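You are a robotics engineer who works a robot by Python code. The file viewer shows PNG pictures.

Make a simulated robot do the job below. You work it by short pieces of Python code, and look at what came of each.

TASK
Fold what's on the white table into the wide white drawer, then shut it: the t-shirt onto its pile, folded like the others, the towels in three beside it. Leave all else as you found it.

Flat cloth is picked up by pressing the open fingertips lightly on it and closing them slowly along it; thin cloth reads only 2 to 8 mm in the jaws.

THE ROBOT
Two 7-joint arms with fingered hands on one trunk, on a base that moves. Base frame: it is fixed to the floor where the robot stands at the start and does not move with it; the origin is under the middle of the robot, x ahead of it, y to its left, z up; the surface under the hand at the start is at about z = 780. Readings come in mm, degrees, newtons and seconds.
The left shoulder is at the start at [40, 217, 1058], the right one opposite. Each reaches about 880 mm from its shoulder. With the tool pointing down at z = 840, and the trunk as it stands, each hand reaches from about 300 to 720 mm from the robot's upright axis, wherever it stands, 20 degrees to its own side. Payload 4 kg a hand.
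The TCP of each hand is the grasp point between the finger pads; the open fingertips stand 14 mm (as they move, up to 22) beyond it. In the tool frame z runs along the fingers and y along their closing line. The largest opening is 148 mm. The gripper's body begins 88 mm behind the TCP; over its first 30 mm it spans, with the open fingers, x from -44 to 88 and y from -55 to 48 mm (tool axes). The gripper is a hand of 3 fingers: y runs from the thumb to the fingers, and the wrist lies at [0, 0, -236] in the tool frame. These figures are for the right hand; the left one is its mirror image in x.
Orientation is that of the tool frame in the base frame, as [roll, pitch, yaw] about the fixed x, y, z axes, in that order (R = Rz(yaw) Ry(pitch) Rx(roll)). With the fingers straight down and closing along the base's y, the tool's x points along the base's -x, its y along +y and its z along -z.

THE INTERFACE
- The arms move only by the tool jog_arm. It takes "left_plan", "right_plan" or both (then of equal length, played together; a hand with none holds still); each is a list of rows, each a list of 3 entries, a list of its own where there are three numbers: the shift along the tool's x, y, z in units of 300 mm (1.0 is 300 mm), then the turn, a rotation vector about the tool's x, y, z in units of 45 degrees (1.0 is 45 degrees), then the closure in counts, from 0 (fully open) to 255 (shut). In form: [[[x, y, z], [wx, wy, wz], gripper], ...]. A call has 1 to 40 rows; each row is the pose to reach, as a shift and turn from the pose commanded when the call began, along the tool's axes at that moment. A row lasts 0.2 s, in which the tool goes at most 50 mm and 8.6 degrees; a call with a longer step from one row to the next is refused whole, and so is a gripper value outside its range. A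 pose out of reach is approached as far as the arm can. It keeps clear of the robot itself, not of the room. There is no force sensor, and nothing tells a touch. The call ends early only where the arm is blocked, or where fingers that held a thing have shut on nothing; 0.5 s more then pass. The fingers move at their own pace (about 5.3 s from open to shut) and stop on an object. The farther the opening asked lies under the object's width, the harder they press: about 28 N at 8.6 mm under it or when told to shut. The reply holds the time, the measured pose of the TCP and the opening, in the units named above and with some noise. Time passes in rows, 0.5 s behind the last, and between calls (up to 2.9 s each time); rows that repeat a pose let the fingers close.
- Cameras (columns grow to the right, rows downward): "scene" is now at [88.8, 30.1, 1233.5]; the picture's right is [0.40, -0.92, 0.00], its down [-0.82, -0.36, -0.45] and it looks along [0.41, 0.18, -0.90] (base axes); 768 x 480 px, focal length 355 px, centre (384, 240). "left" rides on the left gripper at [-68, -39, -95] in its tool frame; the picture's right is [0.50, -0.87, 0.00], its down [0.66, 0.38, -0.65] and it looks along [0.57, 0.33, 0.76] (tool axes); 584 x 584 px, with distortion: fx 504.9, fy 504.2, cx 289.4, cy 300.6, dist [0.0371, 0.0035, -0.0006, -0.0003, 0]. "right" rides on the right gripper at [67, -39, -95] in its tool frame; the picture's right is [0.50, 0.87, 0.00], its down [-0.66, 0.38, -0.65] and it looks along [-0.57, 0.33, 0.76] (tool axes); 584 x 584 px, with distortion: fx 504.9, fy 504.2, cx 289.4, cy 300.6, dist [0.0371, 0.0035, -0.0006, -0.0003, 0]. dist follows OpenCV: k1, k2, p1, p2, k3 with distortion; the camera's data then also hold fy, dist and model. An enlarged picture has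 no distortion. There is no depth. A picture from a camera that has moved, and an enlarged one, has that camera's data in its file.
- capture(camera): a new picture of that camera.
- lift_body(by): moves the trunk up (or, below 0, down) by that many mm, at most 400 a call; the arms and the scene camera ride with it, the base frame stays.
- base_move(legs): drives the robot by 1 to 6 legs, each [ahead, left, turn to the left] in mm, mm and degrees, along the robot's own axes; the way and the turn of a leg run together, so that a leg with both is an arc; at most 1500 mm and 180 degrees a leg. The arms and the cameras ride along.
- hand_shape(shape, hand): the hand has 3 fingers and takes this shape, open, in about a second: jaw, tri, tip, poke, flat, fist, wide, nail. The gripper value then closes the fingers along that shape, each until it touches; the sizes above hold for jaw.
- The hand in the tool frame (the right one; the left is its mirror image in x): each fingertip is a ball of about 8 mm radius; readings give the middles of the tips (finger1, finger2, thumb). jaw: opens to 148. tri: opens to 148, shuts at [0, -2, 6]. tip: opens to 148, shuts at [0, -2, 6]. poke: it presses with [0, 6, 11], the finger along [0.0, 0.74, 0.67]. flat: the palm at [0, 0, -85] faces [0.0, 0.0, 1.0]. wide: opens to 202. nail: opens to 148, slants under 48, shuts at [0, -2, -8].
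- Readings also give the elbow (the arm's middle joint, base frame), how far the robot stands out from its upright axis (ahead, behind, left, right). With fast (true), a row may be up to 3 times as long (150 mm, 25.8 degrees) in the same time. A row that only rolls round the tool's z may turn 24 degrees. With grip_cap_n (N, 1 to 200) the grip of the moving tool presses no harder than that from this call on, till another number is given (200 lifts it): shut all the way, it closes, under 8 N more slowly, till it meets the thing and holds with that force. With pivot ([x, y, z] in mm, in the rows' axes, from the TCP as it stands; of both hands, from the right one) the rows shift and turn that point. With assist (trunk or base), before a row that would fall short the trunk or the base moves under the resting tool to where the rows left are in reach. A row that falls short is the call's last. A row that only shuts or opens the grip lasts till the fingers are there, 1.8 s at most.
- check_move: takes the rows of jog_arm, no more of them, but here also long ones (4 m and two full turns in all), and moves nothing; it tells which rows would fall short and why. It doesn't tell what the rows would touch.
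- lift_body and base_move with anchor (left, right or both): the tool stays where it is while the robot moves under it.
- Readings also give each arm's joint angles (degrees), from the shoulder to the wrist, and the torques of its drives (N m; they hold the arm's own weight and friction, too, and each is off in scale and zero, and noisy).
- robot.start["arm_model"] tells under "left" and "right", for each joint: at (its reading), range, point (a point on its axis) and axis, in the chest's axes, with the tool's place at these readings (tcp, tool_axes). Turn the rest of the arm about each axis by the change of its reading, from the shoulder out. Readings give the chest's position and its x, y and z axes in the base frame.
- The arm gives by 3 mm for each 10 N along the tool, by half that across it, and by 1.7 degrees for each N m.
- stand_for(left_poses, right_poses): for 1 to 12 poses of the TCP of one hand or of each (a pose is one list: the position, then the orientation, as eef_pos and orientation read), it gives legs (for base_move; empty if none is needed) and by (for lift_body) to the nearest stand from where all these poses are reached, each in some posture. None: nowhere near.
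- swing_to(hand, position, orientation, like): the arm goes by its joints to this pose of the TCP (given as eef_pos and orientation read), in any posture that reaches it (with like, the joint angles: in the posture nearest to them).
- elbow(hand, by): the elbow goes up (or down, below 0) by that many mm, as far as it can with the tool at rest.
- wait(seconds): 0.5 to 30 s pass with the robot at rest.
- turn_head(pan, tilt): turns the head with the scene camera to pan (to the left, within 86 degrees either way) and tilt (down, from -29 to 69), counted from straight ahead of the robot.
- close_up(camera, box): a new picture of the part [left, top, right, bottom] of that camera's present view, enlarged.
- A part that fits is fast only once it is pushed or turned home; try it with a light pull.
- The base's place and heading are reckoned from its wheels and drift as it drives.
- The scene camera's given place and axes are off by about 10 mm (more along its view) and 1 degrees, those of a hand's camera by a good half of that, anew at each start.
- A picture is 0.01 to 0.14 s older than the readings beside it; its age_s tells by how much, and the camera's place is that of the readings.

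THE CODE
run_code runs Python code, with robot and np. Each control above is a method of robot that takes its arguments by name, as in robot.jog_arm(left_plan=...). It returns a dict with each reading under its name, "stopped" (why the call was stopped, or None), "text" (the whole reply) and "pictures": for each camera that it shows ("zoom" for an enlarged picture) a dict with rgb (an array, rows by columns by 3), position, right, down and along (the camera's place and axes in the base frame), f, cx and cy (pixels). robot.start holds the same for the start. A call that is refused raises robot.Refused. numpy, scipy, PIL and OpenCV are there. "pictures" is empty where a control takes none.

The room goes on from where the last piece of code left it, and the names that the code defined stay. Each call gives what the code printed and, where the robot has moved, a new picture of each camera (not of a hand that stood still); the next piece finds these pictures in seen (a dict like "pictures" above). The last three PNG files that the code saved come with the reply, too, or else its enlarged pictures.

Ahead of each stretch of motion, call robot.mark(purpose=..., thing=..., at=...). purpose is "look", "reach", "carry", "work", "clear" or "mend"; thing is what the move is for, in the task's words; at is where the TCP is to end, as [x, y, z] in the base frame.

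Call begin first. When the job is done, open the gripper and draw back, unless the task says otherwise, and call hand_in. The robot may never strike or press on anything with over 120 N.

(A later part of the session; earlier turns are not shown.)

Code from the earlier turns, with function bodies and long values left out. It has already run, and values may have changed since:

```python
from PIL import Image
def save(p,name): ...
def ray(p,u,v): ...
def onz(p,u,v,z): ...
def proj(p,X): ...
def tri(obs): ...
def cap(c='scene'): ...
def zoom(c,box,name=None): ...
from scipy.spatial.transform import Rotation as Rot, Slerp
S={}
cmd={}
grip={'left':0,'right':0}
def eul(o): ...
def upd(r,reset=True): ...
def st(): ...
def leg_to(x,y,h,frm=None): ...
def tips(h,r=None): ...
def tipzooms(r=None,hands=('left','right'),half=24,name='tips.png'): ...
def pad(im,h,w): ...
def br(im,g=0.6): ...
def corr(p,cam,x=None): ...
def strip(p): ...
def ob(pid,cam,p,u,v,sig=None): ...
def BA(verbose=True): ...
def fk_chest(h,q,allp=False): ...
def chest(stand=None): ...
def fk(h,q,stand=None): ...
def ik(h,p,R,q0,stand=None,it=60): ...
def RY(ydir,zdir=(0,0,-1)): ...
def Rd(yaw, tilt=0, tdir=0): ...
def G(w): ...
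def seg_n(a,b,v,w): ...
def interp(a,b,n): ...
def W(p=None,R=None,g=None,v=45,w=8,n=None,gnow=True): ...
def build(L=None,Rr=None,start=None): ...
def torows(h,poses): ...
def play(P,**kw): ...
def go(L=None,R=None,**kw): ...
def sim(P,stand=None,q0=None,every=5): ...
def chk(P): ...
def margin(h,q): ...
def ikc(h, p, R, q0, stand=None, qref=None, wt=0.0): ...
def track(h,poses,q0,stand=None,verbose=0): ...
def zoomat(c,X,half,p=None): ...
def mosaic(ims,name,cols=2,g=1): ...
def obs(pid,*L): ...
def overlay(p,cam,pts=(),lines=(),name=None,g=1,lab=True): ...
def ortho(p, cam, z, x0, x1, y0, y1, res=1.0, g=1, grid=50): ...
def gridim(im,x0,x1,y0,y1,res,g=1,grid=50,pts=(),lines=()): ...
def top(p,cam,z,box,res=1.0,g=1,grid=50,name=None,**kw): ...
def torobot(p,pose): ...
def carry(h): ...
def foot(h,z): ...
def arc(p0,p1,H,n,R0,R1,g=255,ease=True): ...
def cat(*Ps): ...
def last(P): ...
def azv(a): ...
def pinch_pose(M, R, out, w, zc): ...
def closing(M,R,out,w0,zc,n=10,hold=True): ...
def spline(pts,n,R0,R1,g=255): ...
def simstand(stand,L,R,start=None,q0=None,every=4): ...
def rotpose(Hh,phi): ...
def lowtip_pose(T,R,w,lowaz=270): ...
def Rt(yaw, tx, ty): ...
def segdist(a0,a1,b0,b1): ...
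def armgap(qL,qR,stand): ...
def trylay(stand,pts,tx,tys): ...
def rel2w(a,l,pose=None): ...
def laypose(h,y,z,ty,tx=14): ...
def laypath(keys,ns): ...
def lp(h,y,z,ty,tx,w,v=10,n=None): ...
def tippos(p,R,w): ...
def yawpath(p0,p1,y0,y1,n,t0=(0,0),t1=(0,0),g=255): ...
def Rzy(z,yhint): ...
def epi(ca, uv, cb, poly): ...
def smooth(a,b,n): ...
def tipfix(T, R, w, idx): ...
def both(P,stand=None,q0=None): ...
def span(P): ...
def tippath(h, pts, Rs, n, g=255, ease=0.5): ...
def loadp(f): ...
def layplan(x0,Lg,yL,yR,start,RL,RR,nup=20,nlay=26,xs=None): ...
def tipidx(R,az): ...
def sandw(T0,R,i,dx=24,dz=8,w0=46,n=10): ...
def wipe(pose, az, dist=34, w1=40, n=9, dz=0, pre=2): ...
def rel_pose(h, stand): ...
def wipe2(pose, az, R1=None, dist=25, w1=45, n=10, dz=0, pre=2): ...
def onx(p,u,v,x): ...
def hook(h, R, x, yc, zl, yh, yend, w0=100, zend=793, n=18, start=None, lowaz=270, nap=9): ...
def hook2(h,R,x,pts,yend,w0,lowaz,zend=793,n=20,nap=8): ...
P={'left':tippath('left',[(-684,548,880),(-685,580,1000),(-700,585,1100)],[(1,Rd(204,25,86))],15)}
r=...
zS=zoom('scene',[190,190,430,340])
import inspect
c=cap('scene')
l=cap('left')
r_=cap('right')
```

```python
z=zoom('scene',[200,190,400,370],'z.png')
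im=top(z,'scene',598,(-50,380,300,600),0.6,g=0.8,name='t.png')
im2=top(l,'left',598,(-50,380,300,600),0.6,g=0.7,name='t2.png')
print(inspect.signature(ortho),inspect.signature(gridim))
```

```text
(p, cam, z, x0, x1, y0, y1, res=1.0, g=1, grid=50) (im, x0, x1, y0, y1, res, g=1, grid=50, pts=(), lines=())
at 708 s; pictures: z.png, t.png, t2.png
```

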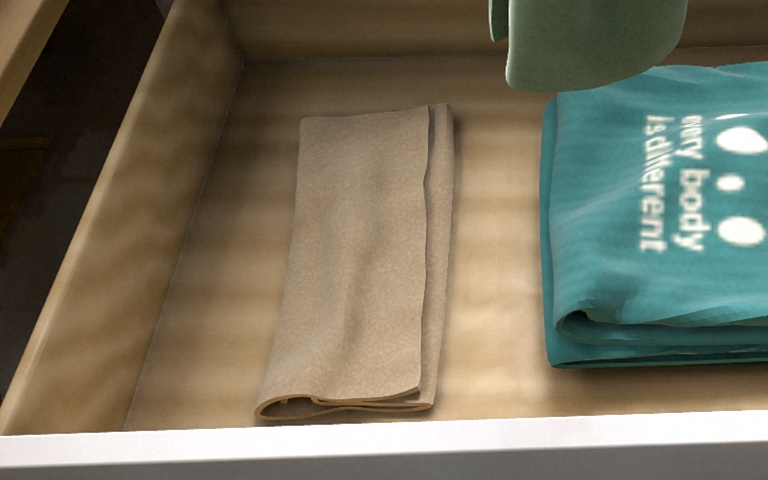

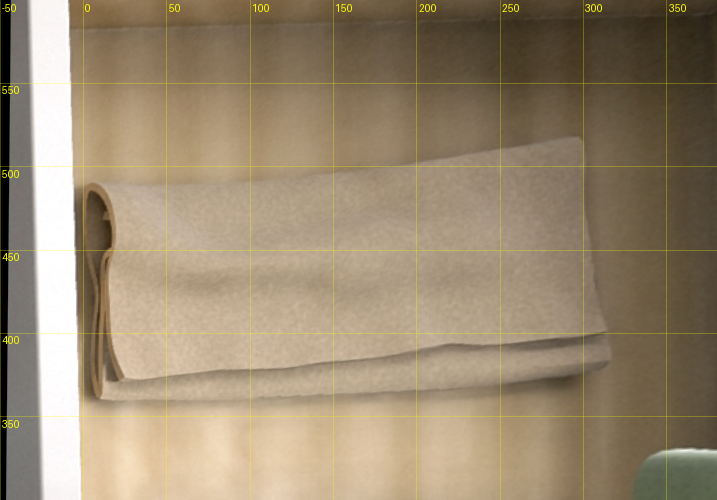

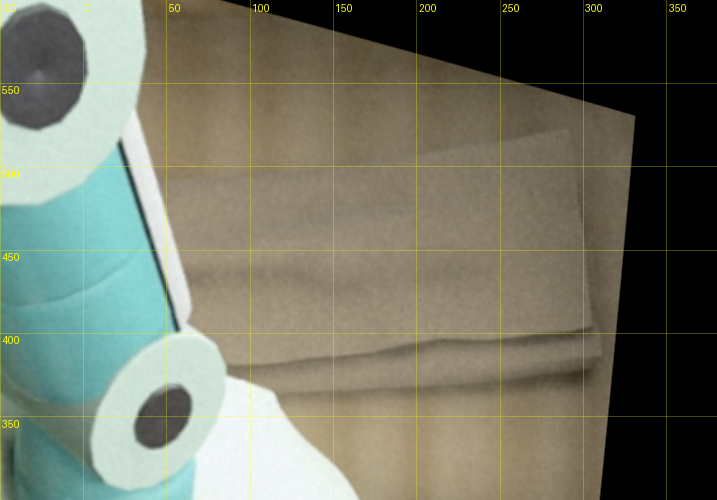

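```python
R1=Rd(124,25,4)
P={'left':tippath('left',[(200,375,1068),(258,440,985),(272,448,912)],[(0.7,R1),(1,R1)],16,ease=0.8)}
both(P);r=chk(P)
if 'every row' in r['text']:
    robot.mark(purpose='carry',thing='green towel',at=[42,428,642])
    r=play(P)
    robot.wait(seconds=1.0)
    c=cap('scene');z=zoom('scene',[170,90,410,370],'z.png')
```

```text
left err 0 margin 31 [110, 29, -112, 70, -110, 79, -37] | 
every row is in reach
left fingertips at the last pose, as now bent (base frame): [[277.0, 449.0, 917.0], [261.0, 447.0, 906.0], [277.0, 440.0, 913.0]]
left: at [270.5 446.6 916.9] err [ 1.  -1.2 -0.5] 0.2deg width 3.0 q [118.0, 25.0, -128.0, 71.0, -94.0, 68.0, -33.0]
at 713 s; pictures: scene, left, z.png
```

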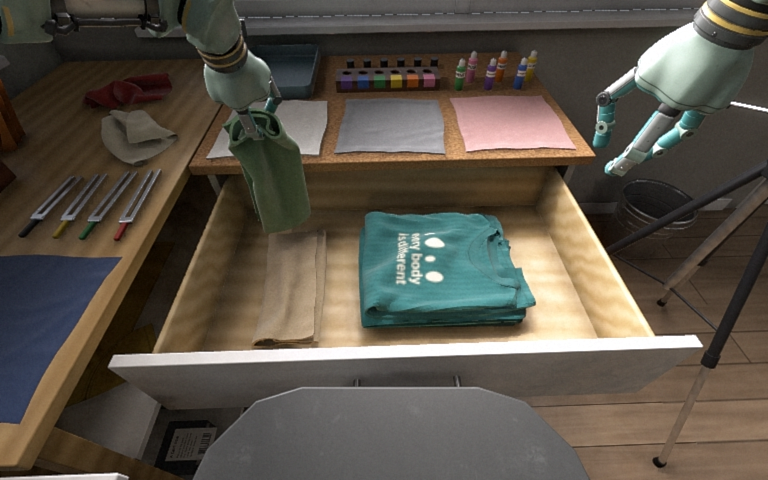

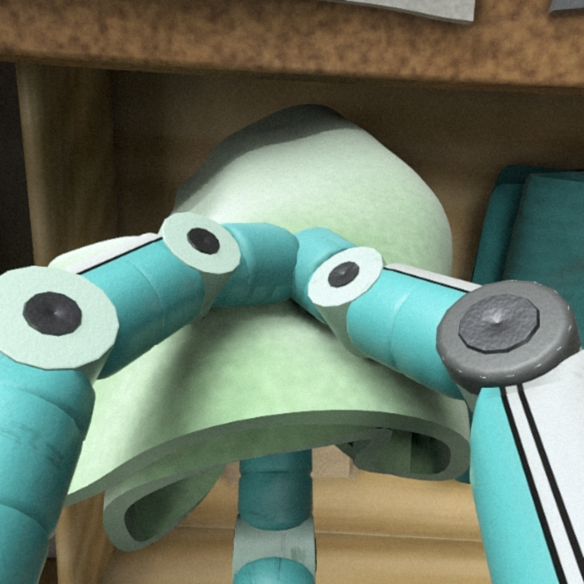

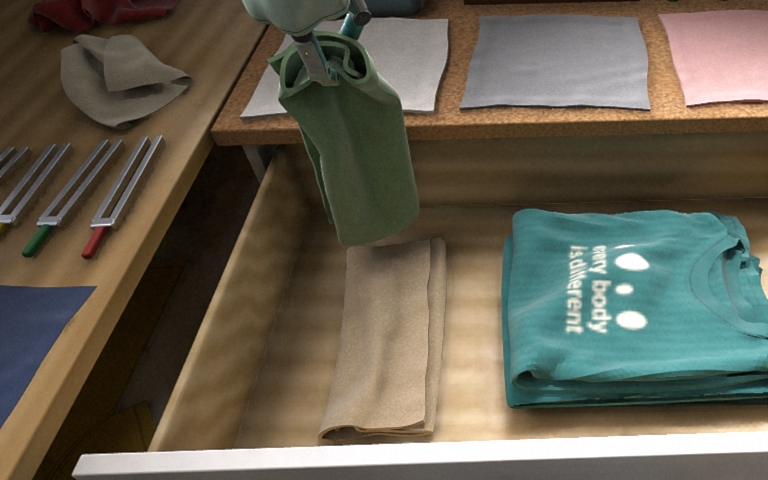

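```python
z2=zoom('scene',[235,180,345,250],'z.png');zc=corr(z2,'scene')
zz=corr(z,'scene')
for uv in [(340,243),(352,246),(385,237),(412,224),(418,213)]:
    print(uv,[onz(zz,*uv,h).round() for h in (630,645,660)])
```

```text
(340, 243) [array([277., 517., 630.]), array([262., 510., 645.]), array([248., 503., 660.])]
(352, 246) [array([271., 499., 630.]), array([257., 492., 645.]), array([243., 486., 660.])]
(385, 237) [array([287., 456., 630.]), array([273., 450., 645.]), array([258., 445., 660.])]
(412, 224) [array([313., 421., 630.]), array([298., 417., 645.]), array([283., 412., 660.])]
(418, 213) [array([335., 416., 630.]), array([320., 411., 645.]), array([304., 407., 660.])]
at 713 s; pictures: z.png
```

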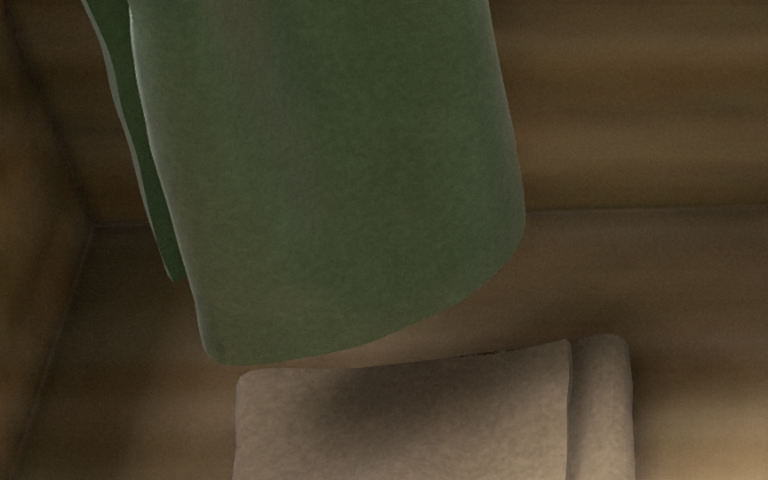

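```python
P={'left':tippath('left',[(277,441,890),(270,438,872),(242,437,838),(197,435,791),(142,431,731),(87,428,671),(40,425,637)],[(0.08,Rd(116,25,2)),(0.3,Rd(118,25,3)),(0.65,Rd(124,21,4)),(1,Rd(124,14,4))],24,ease=0.6)}
both(P);r=chk(P)
if 'every row' in r['text']:
    robot.mark(purpose='carry',thing='green towel',at=[39,425,643])
    r=play(P)
    z=zoom('scene',[190,190,400,370],'z.png')
```

```text
left err 0 margin 20 [86, 41, -118, 115, -144, 74, 10] | 
every row is in reach
left fingertips at the last pose, as now bent (base frame): [[47.0, 426.0, 641.0], [28.0, 423.0, 633.0], [45.0, 417.0, 638.0]]
left: at [ 39.1 424.  642.9] err [ 0.5 -0.9  0.1] 0.4deg width 2.6 q [94.0, 36.0, -130.0, 116.0, -141.0, 65.0, 20.0]
at 719 s; pictures: scene, left, z.png
```

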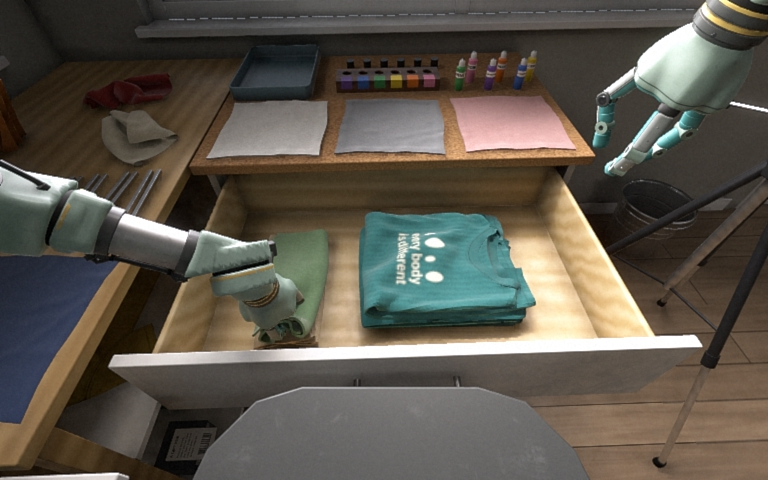

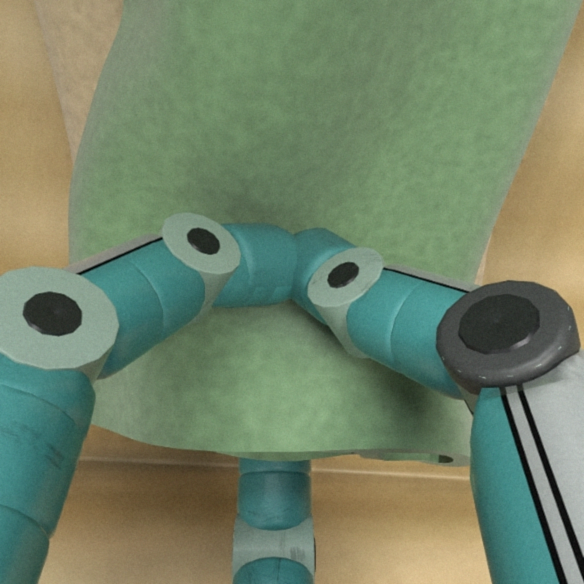

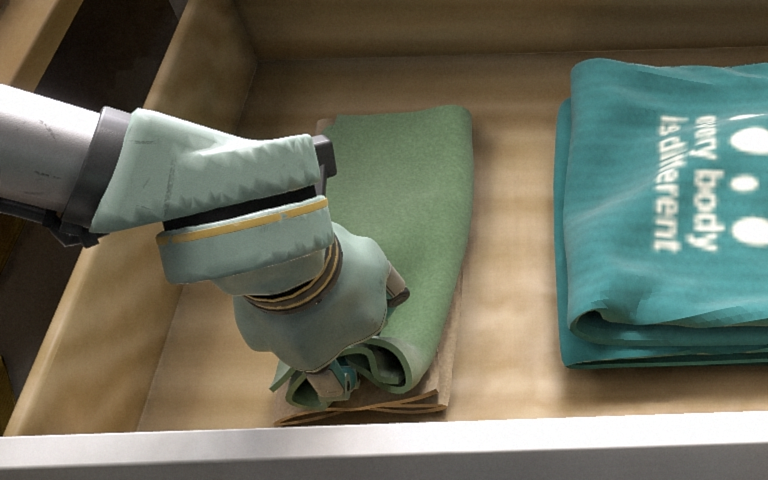

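```python
pose=(*cmd['left'],255)
rows=wipe2(pose,184,Rd(124,6,4),dist=14,w1=46,n=10,dz=-3)
P={'left':rows}
print(tippos(*rows[-1][:2],46).round())
both(P)
robot.mark(purpose='clear',thing='green towel',at=list(rows[-1][0].round()))
r=play(P,grip_cap_n=200)
z=zoom('scene',[190,190,400,370],'z.png')
```

```text
[[-16. 421. 630.]
 [ 29. 452. 635.]
 [ 33. 397. 635.]]
left err 0 margin 23 [85, 41, -116, 113, -134, 76, 3] | 
left: at [ 14.9 421.7 639.7] err [ 0.  -1.5  0.1] 0.3deg width 47.0 q [92.0, 37.0, -127.0, 114.0, -130.0, 66.0, 12.0]
at 721 s; pictures: scene, left, z.png
```

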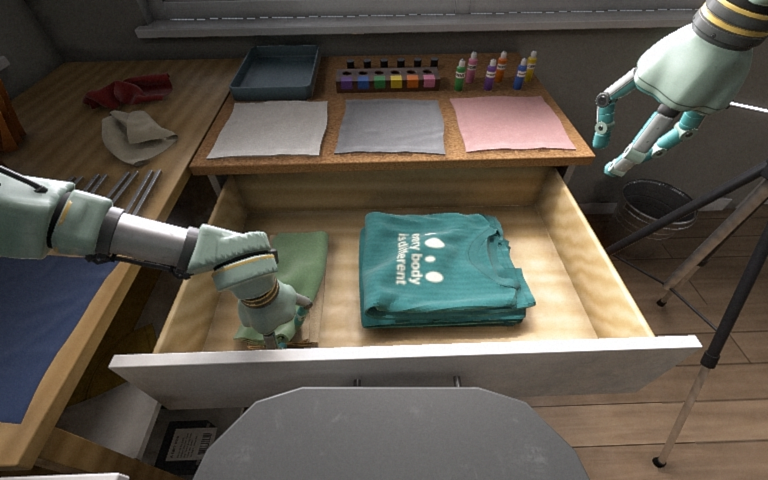

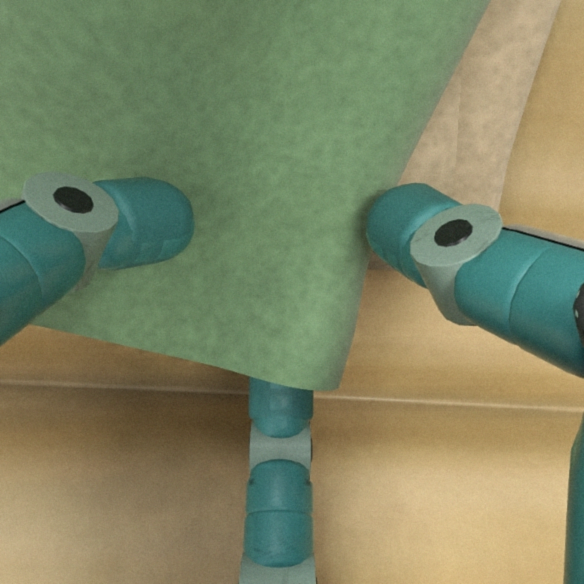

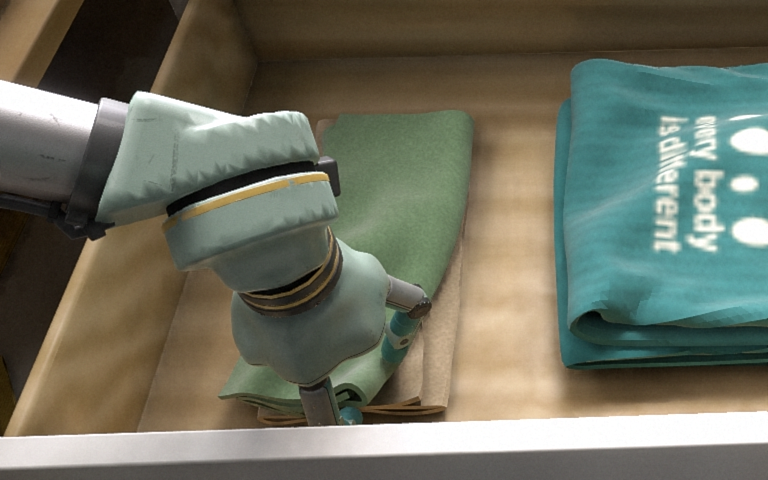

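```python
z=zoom('scene',[220,280,340,355],'z.png')
l=cap('left');lc=corr(l,'left')
for uv in [(340,390),(0,318),(130,340),(365,240),(420,130),(490,0)]:
    print(uv,[onz(lc,*uv,h).round() for h in (615,625,640)])
zc=corr(z,'scene')
print(tips('left').round())
```

```text
(340, 390) [array([-39., 399., 615.]), array([-29., 401., 625.]), array([-15., 404., 640.])]
(0, 318) [array([-18., 509., 615.]), array([-10., 502., 625.]), array([  2., 493., 640.])]
(130, 340) [array([-23., 470., 615.]), array([-15., 466., 625.]), array([ -2., 461., 640.])]
(365, 240) [array([ 20., 400., 615.]), array([ 25., 402., 625.]), array([ 33., 405., 640.])]
(420, 130) [array([ 51., 391., 615.]), array([ 54., 394., 625.]), array([ 58., 398., 640.])]
(490, 0) [array([ 79., 383., 615.]), array([ 79., 386., 625.]), array([ 80., 391., 640.])]
[[ 29. 448. 635.]
 [-15. 419. 630.]
 [ 33. 395. 636.]]
at 721 s; pictures: z.png
```

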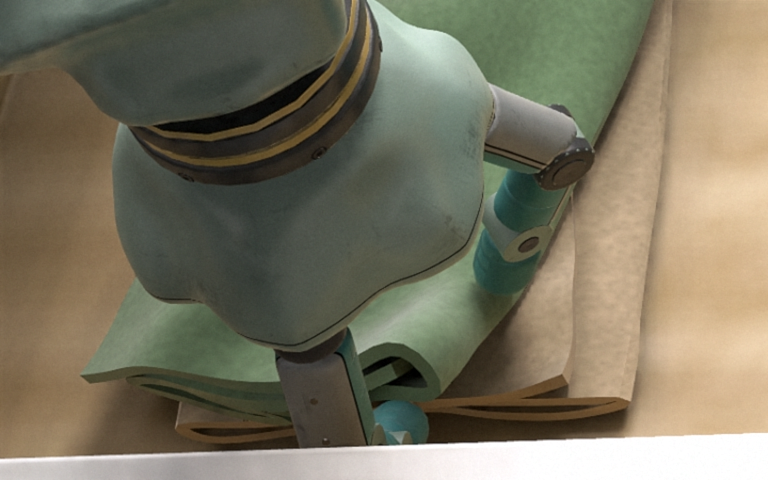

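```python
p0,R0=cmd['left'];g=grip['left']
rows=[(p0+np.array(d,float),R0,g) for d in [(-2,0,-5),(-4,-1,-11),(-4,-5,-14),(-4,-11,-14),(-4,-17,-14),(-4,-23,-14),(-4,-29,-14),(-4,-33,-14)]]
robot.mark(purpose='mend',thing='green towel',at=list(rows[-1][0].round()))
r=play({'left':rows})
z=zoom('scene',[220,260,360,355],'z.png')
```

```text
left: at [ 10.9 388.6 625.9] err [ 0.  -1.6  0.3] 0.4deg width 38.5 q [89.0, 32.0, -126.0, 113.0, -132.0, 68.0, 16.0]
at 723 s; pictures: scene, left, z.png
```

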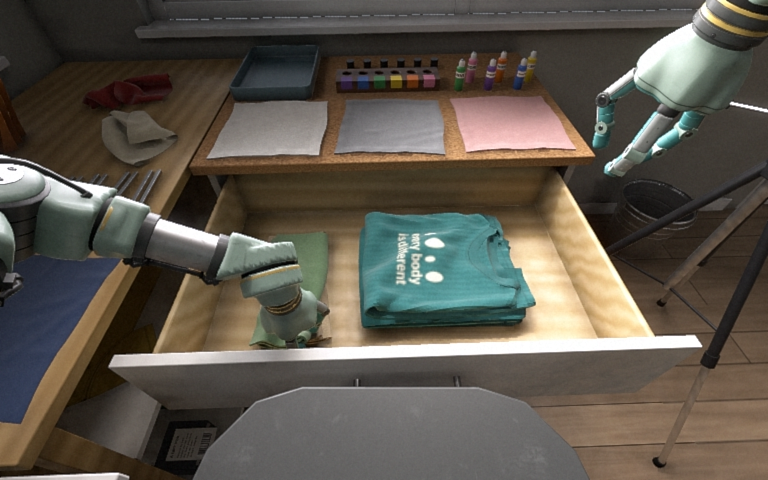

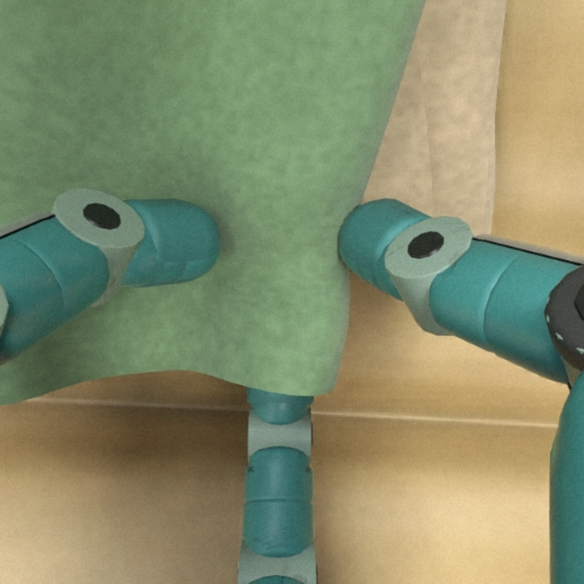

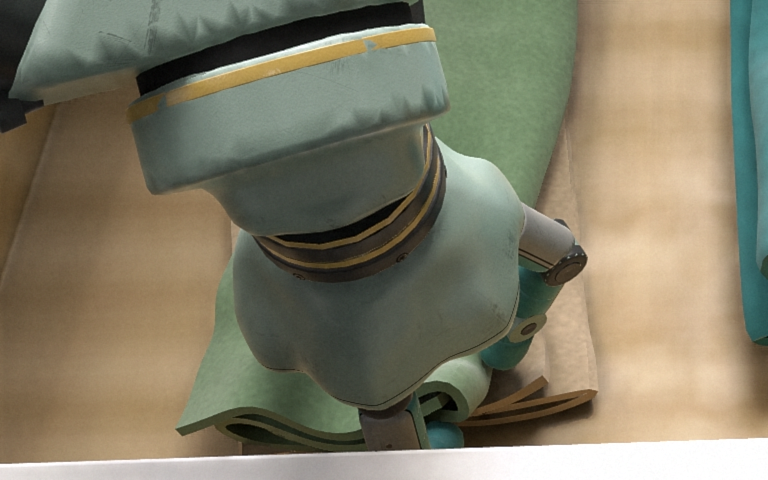

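```python
z=zoom('scene',[240,305,340,355],'z.png')
print(tips('left').round(), S['left_width'], grip)
l=cap('left');lc=corr(l,'left')
im=top(l,'left',600,(-60,200,280,540),0.5,g=0.9,grid=20,name='t.png')
zc=corr(z,'scene')
```

```text
[[ 21. 411. 624.]
 [-12. 387. 619.]
 [ 26. 368. 622.]] 38.5 {'left': 176, 'right': 193}
at 723 s; pictures: z.png, t.png
```

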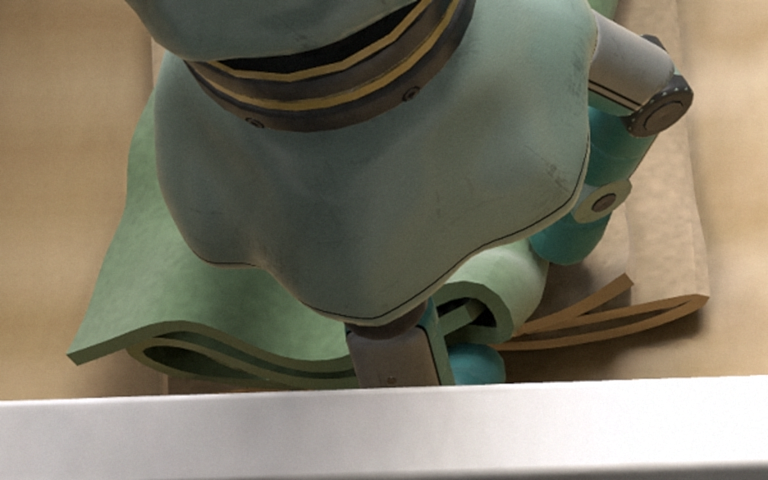

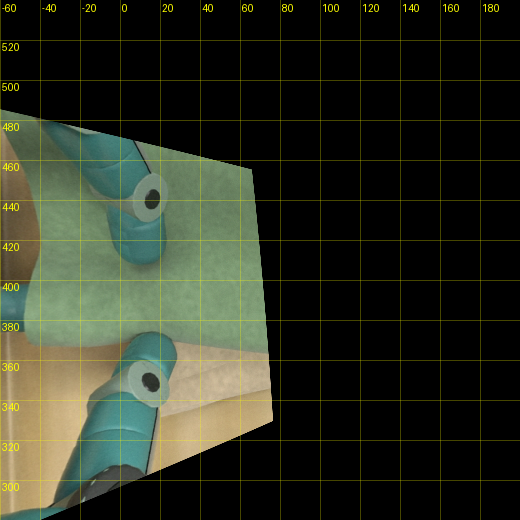

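```python
p0,R0=cmd['left'];g=grip['left']
rows=[(p0+np.array([3*s,38*s,0]),R0,g) for s in (0.1,0.25,0.45,0.65,0.85,1.0)]
robot.mark(purpose='mend',thing='beige towel',at=list(rows[-1][0].round()))
r=play({'left':rows})
z=zoom('scene',[225,295,335,355],'z.png')
print(tips('left').round())
```

```text
left: at [ 14.1 426.4 625.4] err [ 0.2 -1.8 -0.2] 0.3deg width 37.0 q [90.0, 37.0, -127.0, 113.0, -132.0, 66.0, 11.0]
[[ 26. 448. 621.]
 [ -9. 425. 617.]
 [ 29. 405. 621.]]
at 725 s; pictures: scene, left, z.png
```

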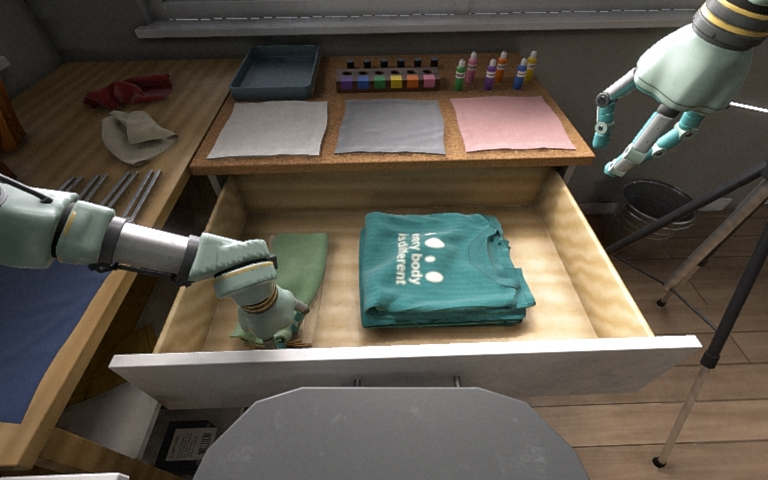

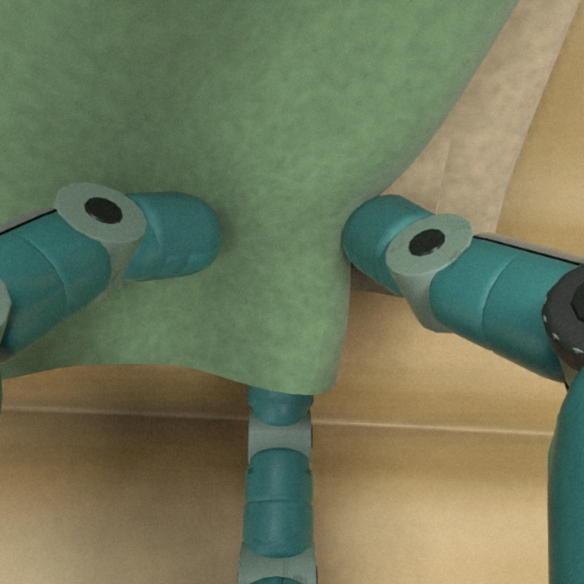

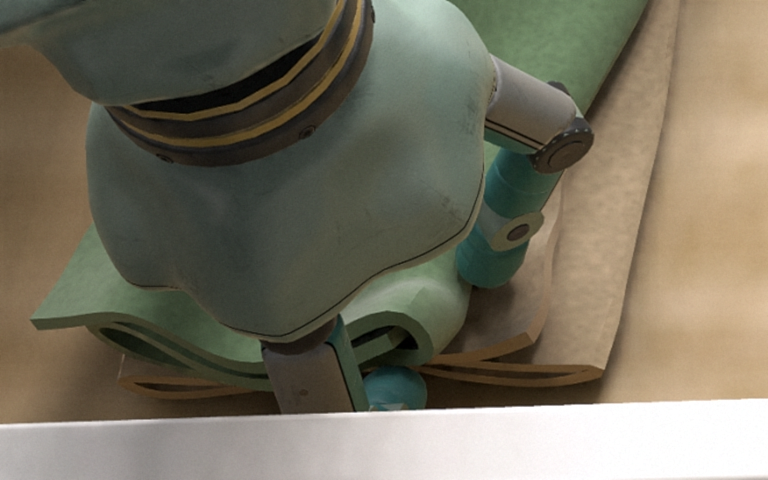

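```python
p0,R0=cmd['left']
rows=[(p0+np.array([dx,0,dz],float),R0,g) for dx,dz,g in [(0,4,190),(0,7,205),(1,10,220),(2,12,235),(3,14,250),(3,16,255),(3,18,255),(3,19,255),(3,20,255)]]
robot.mark(purpose='mend',thing='green towel',at=list(rows[-1][0].round()))
r=play({'left':rows},grip_cap_n=12)
z=zoom('scene',[225,295,335,355],'z.png')
print(tips('left').round())
```

```text
left: at [ 17.2 426.7 644.9] err [ 0.3 -1.5 -0.7] 0.3deg width 20.7 q [94.0, 38.0, -128.0, 114.0, -129.0, 66.0, 10.0]
[[ 25. 438. 642.]
 [  7. 425. 643.]
 [ 25. 415. 642.]]
at 727 s; pictures: scene, left, z.png
```

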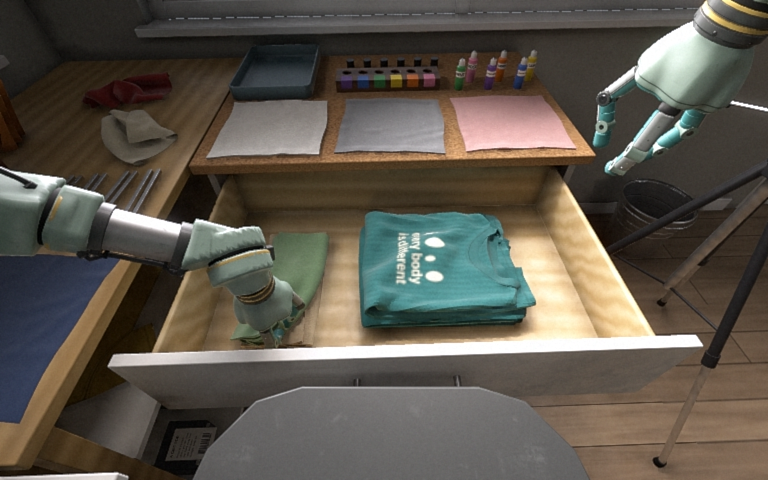

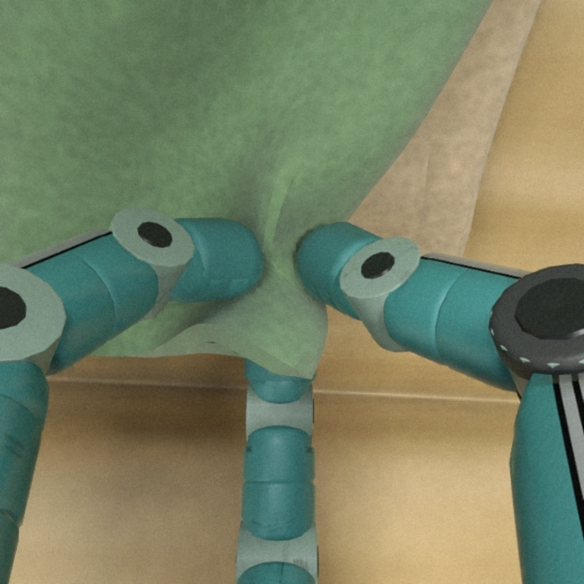

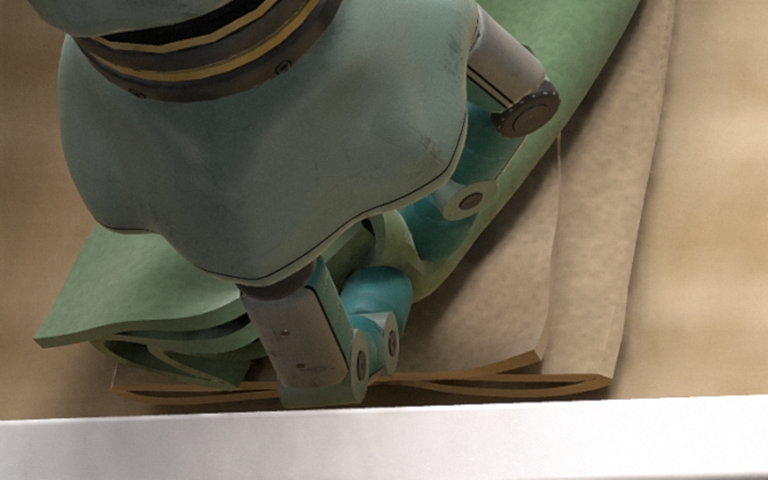

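```python
zc=corr(z,'scene');print(onz(zc,608,380,592).round(),onz(zc,113,385,595).round(),onz(zc,35,340,615).round())
p0,R0=cmd['left']
t0=p0+R0.apply([0,0,6])
rows=tippath('left',[t0+[0,-5,17],t0+[-2,-24,24],t0+[-2,-42,17],t0+[-1,-45,2]],[(1,R0)],9,ease=0.5)
robot.mark(purpose='mend',thing='green towel',at=list(rows[-1][0].round()))
r=play({'left':rows})
z=zoom('scene',[225,285,345,360],'z.png')
print(tips('left').round())
```

```text
[  5. 373. 592.] [  4. 511. 595.] [  7. 527. 615.]
left: at [ 16.  382.1 647.3] err [ 0.1 -1.1 -0.3] 0.3deg width 20.0 q [92.0, 32.0, -125.0, 114.0, -129.0, 69.0, 15.0]
[[ 23. 394. 644.]
 [  6. 381. 645.]
 [ 23. 372. 644.]]
at 730 s; pictures: scene, left, z.png
```

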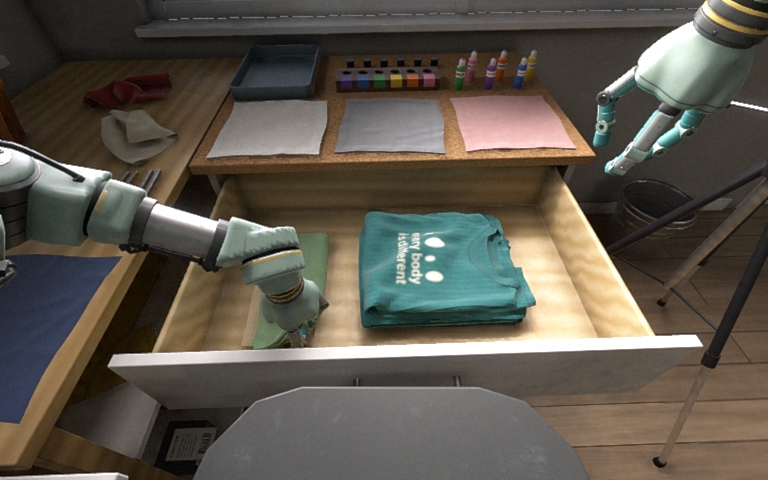

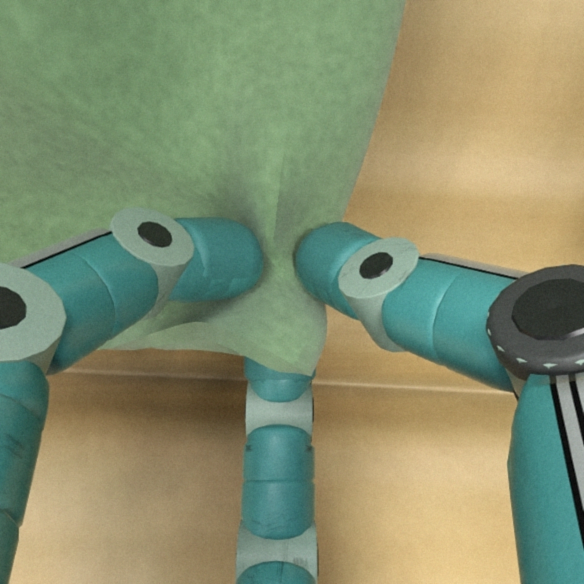

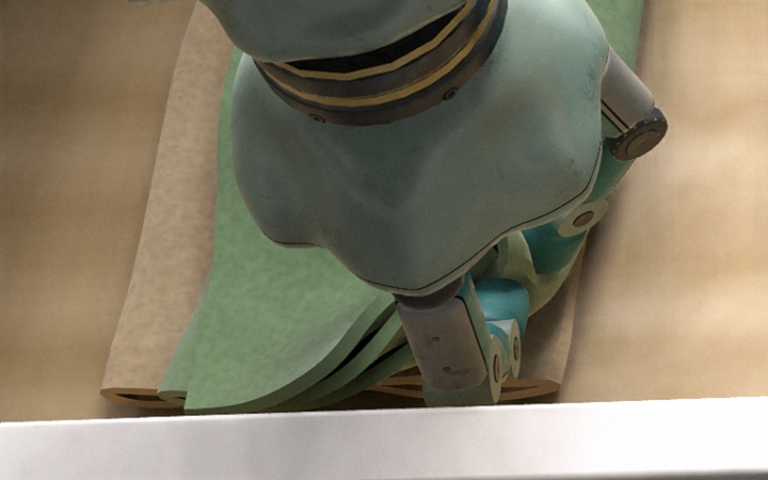

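```python
p0,R0=cmd['left'];R2=Rd(124,2,4)
sl=Slerp([0,1],Rot.concatenate([R0,R2]))
rows=[(p0+np.array(d,float),sl(s),G(50)) for d,s in [((0,1,-3),0),((-1,2,-5),0.1),((-3,3,-5),0.3),((-5,3,-4),0.5),((-7,3,-2),0.7),((-9,3,1),0.9),((-10,3,6),1)]]
e=rows[-1]
rows+=tippath(e,[(8,386,690),(22,386,770),(45,380,860)],[(1,Rd(124,6,4))],8,g=G(50),ease=0.6)
P={'left':rows};both(P)
robot.mark(purpose='clear',thing='green towel',at=list(rows[-1][0].round()))
r=play(P,grip_cap_n=200)
z=zoom('scene',[190,190,400,370],'z.png')
```

```text
left err 0 margin 27 [110, 37, -105, 112, -111, 96, -11] | 
left: at [ 44.4 378.8 866.1] err [ 0.  -1.2  0.1] 0.4deg width 49.2 q [117.0, 34.0, -116.0, 113.0, -103.0, 85.0, -8.0]
at 733 s; pictures: scene, left, z.png
```

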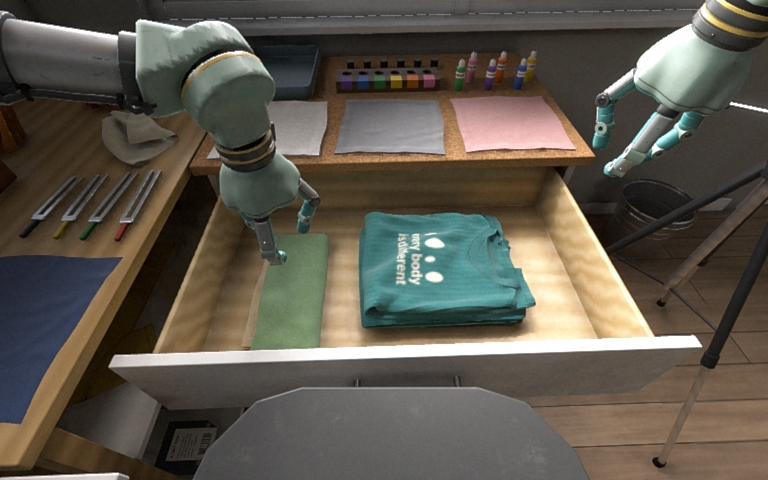

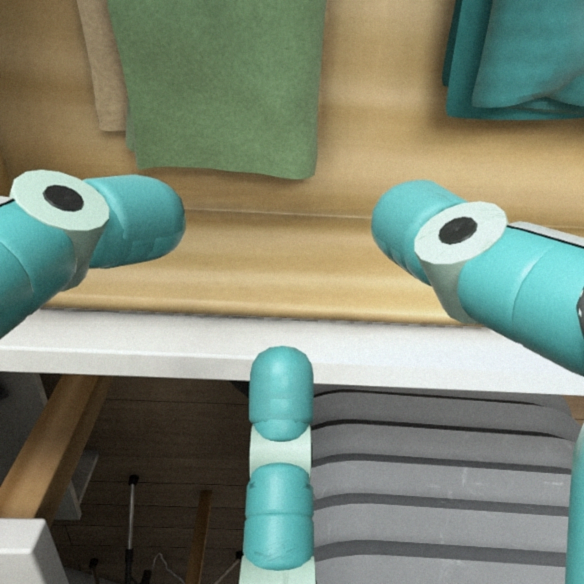

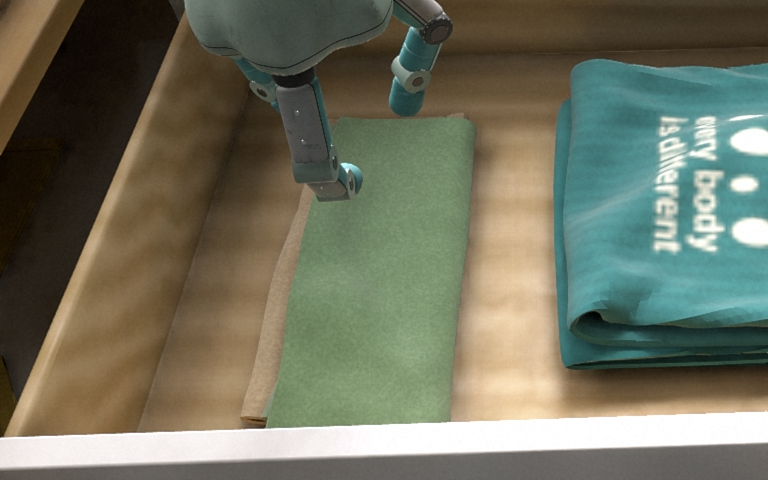

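```python
im=top(z,'scene',615,(-50,380,300,600),0.8,g=0.8,name='t.png')
robot.mark(purpose='look',thing='red towel',at=[-355,1100,830])
r=upd(robot.turn_head(pan=84,tilt=32),reset=False)
c=cap('scene')
z=zoomat('scene',[-355,1100,810],55,c);save(z,'z.png')
```

```text
at 735 s; pictures: scene, t.png, z.png
```

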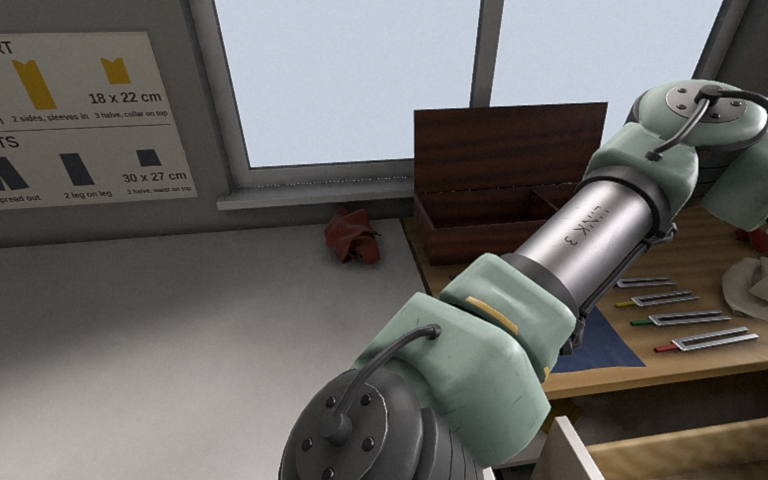

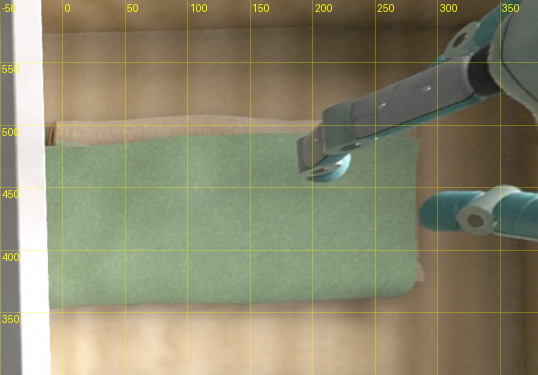

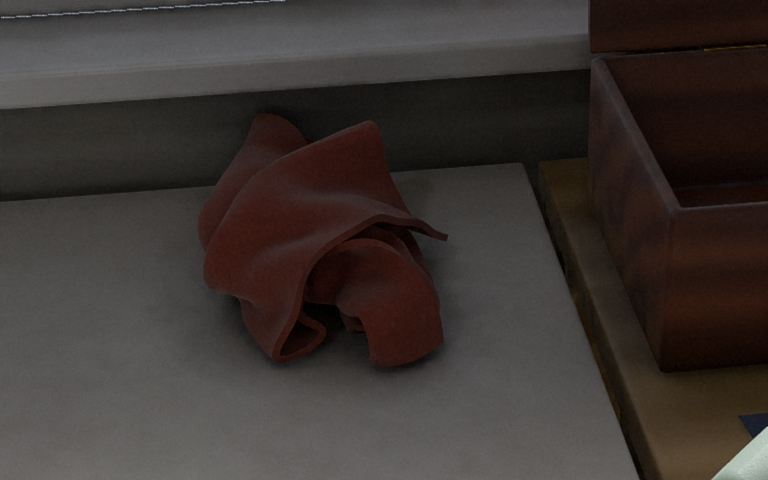

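```python
z1=zoom('scene',[310,200,410,272]);
Image.fromarray(br(z1['rgb'],0.5)).save('z.png')
redA=corr(z1,'scene');print(redA['position'])
z2=zoom('scene',[345,213,393,243]);Image.fromarray(br(z2['rgb'],0.5)).save('z2.png');redA2=corr(z2,'scene')
```

```text
[-393.5  333.9 1274.5]
at 735 s; pictures: z.png, z2.png
```

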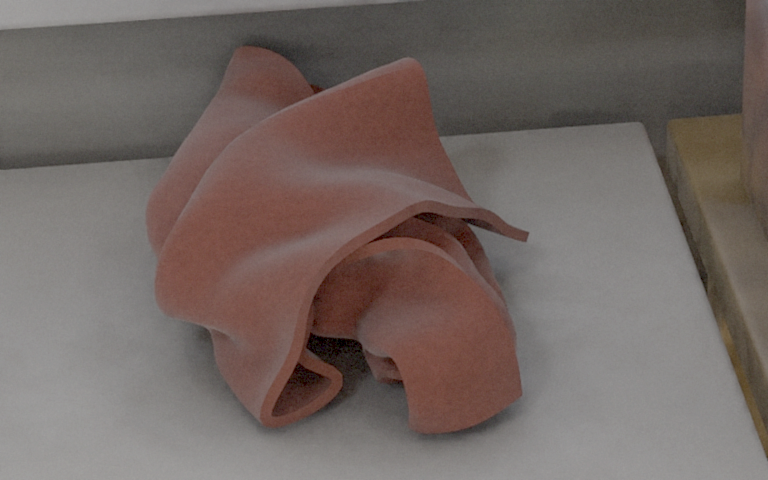

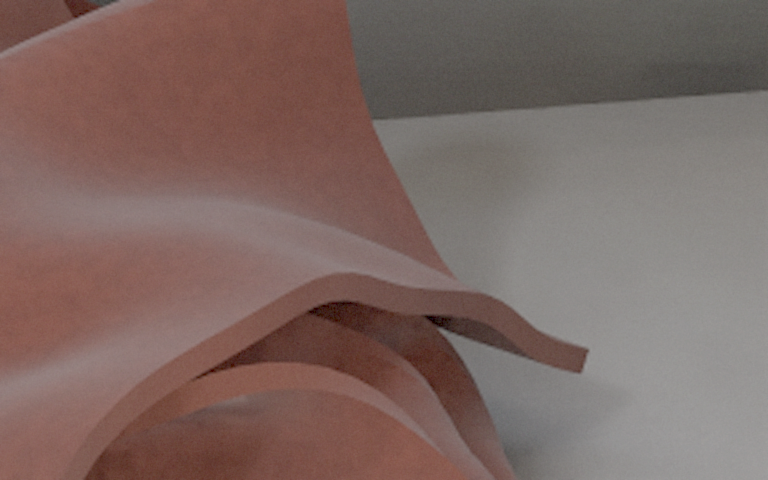

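```python
for zz_ in (820,840,860,880): print(zz_,onz(redA2,585,360,zz_).round())
leg=leg_to(-480,230,110);print(leg)
robot.mark(purpose='reach',thing='red towel',at=[-300,1090,850])
r=upd(robot.base_move(legs=[leg]))
r=upd(robot.turn_head(pan=-24,tilt=36),reset=False)
print(S['robot x, y, heading'],S['left_eef_pos'],S['right_eef_pos'],S['chest position'])
c=cap('scene');z=zoomat('scene',[-345,1090,830],36,c);Image.fromarray(br(z['rgb'],0.5)).save('z.png');redB=corr(z,'scene');print(redB['position'])
```

```text
820 [-321. 1085.  820.]
840 [-324. 1052.  840.]
860 [-327. 1019.  860.]
880 [-331.  986.  880.]
[-29.51604419042834, 50.01647846658945, 110.60000000000002]
[-479.2, 234.6, 107.4] [-768.5, 637.5, 865.5] [-347.6, 807.4, 979.5] [-480.1, 237.5, 1039.3]
[-476.5  362.5 1266.5]
at 743 s; pictures: scene, right, left, z.png
```

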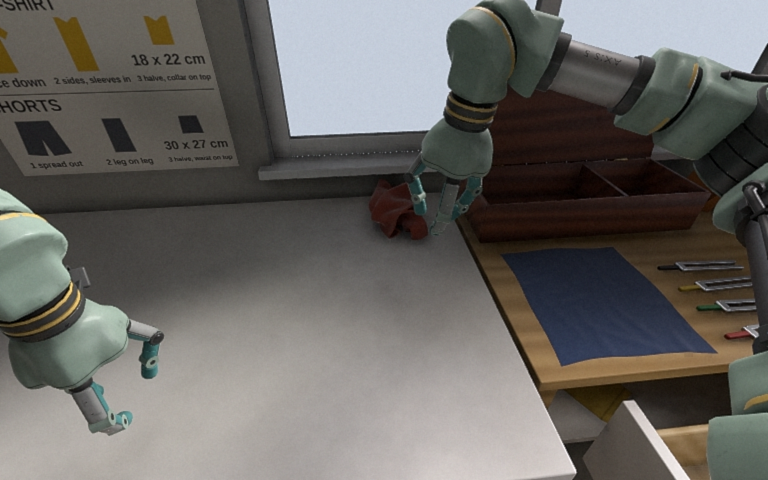

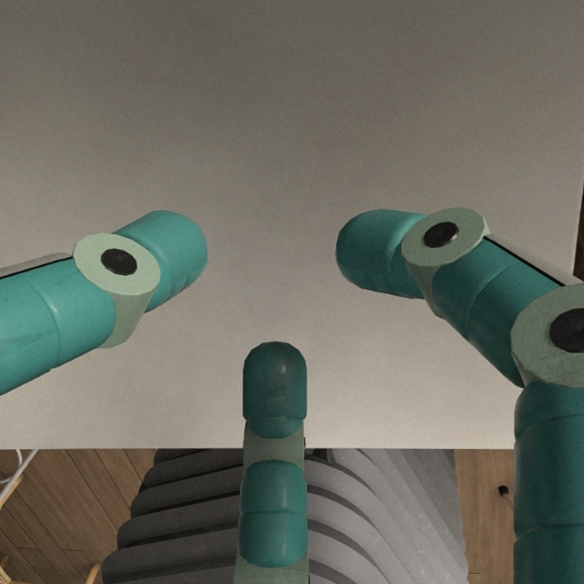

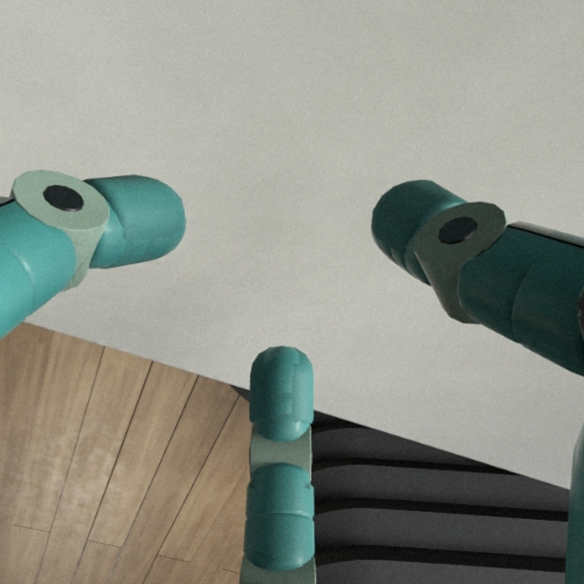

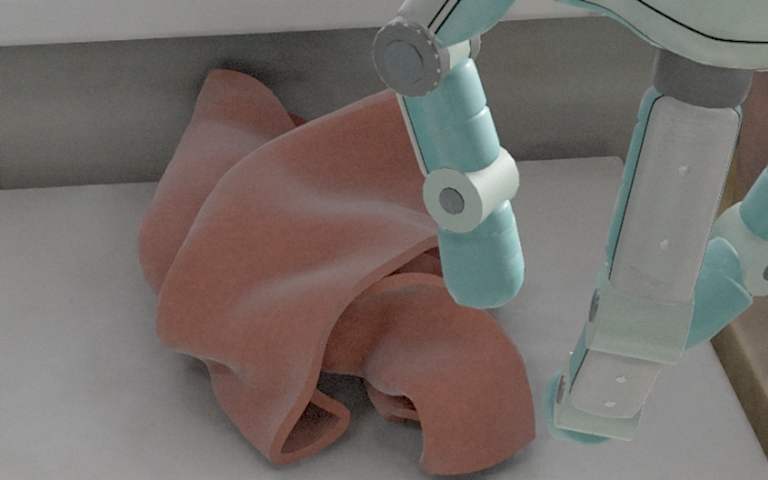

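```python
Rg=Rd(330,58,97)
P={'right':tippath('right',[(-322,900,955),(-305,965,922)],[(1,Rg)],12,g=G(50),ease=0.7)}
both(P);r=chk(P)
if 'every row' in r['text']:
    robot.mark(purpose='reach',thing='red towel',at=[-310,1070,835])
    r=play(P)
    rc=cap('right');Image.fromarray(br(rc['rgb'],0.6)).save('r.png')
    z=zoomat('scene',[-345,1090,830],36);Image.fromarray(br(z['rgb'],0.5)).save('z.png');redB=corr(z,'scene')
```

```text
right err 0 margin 5 [112, 60, -118, 110, -159, 65, 11] | 
every row is in reach
right fingertips at the last pose, as now bent (base frame): [[-282.0, 974.0, 931.0], [-307.0, 951.0, 900.0], [-327.0, 971.0, 936.0]]
right: at [-304.2  961.1  925.7] err [0.2 1.2 0.5] 0.1deg width 50.7 q [97.0, 63.0, -96.0, 110.0, -162.0, 73.0, -1.0]
at 746 s; pictures: scene, right, r.png, z.png
```

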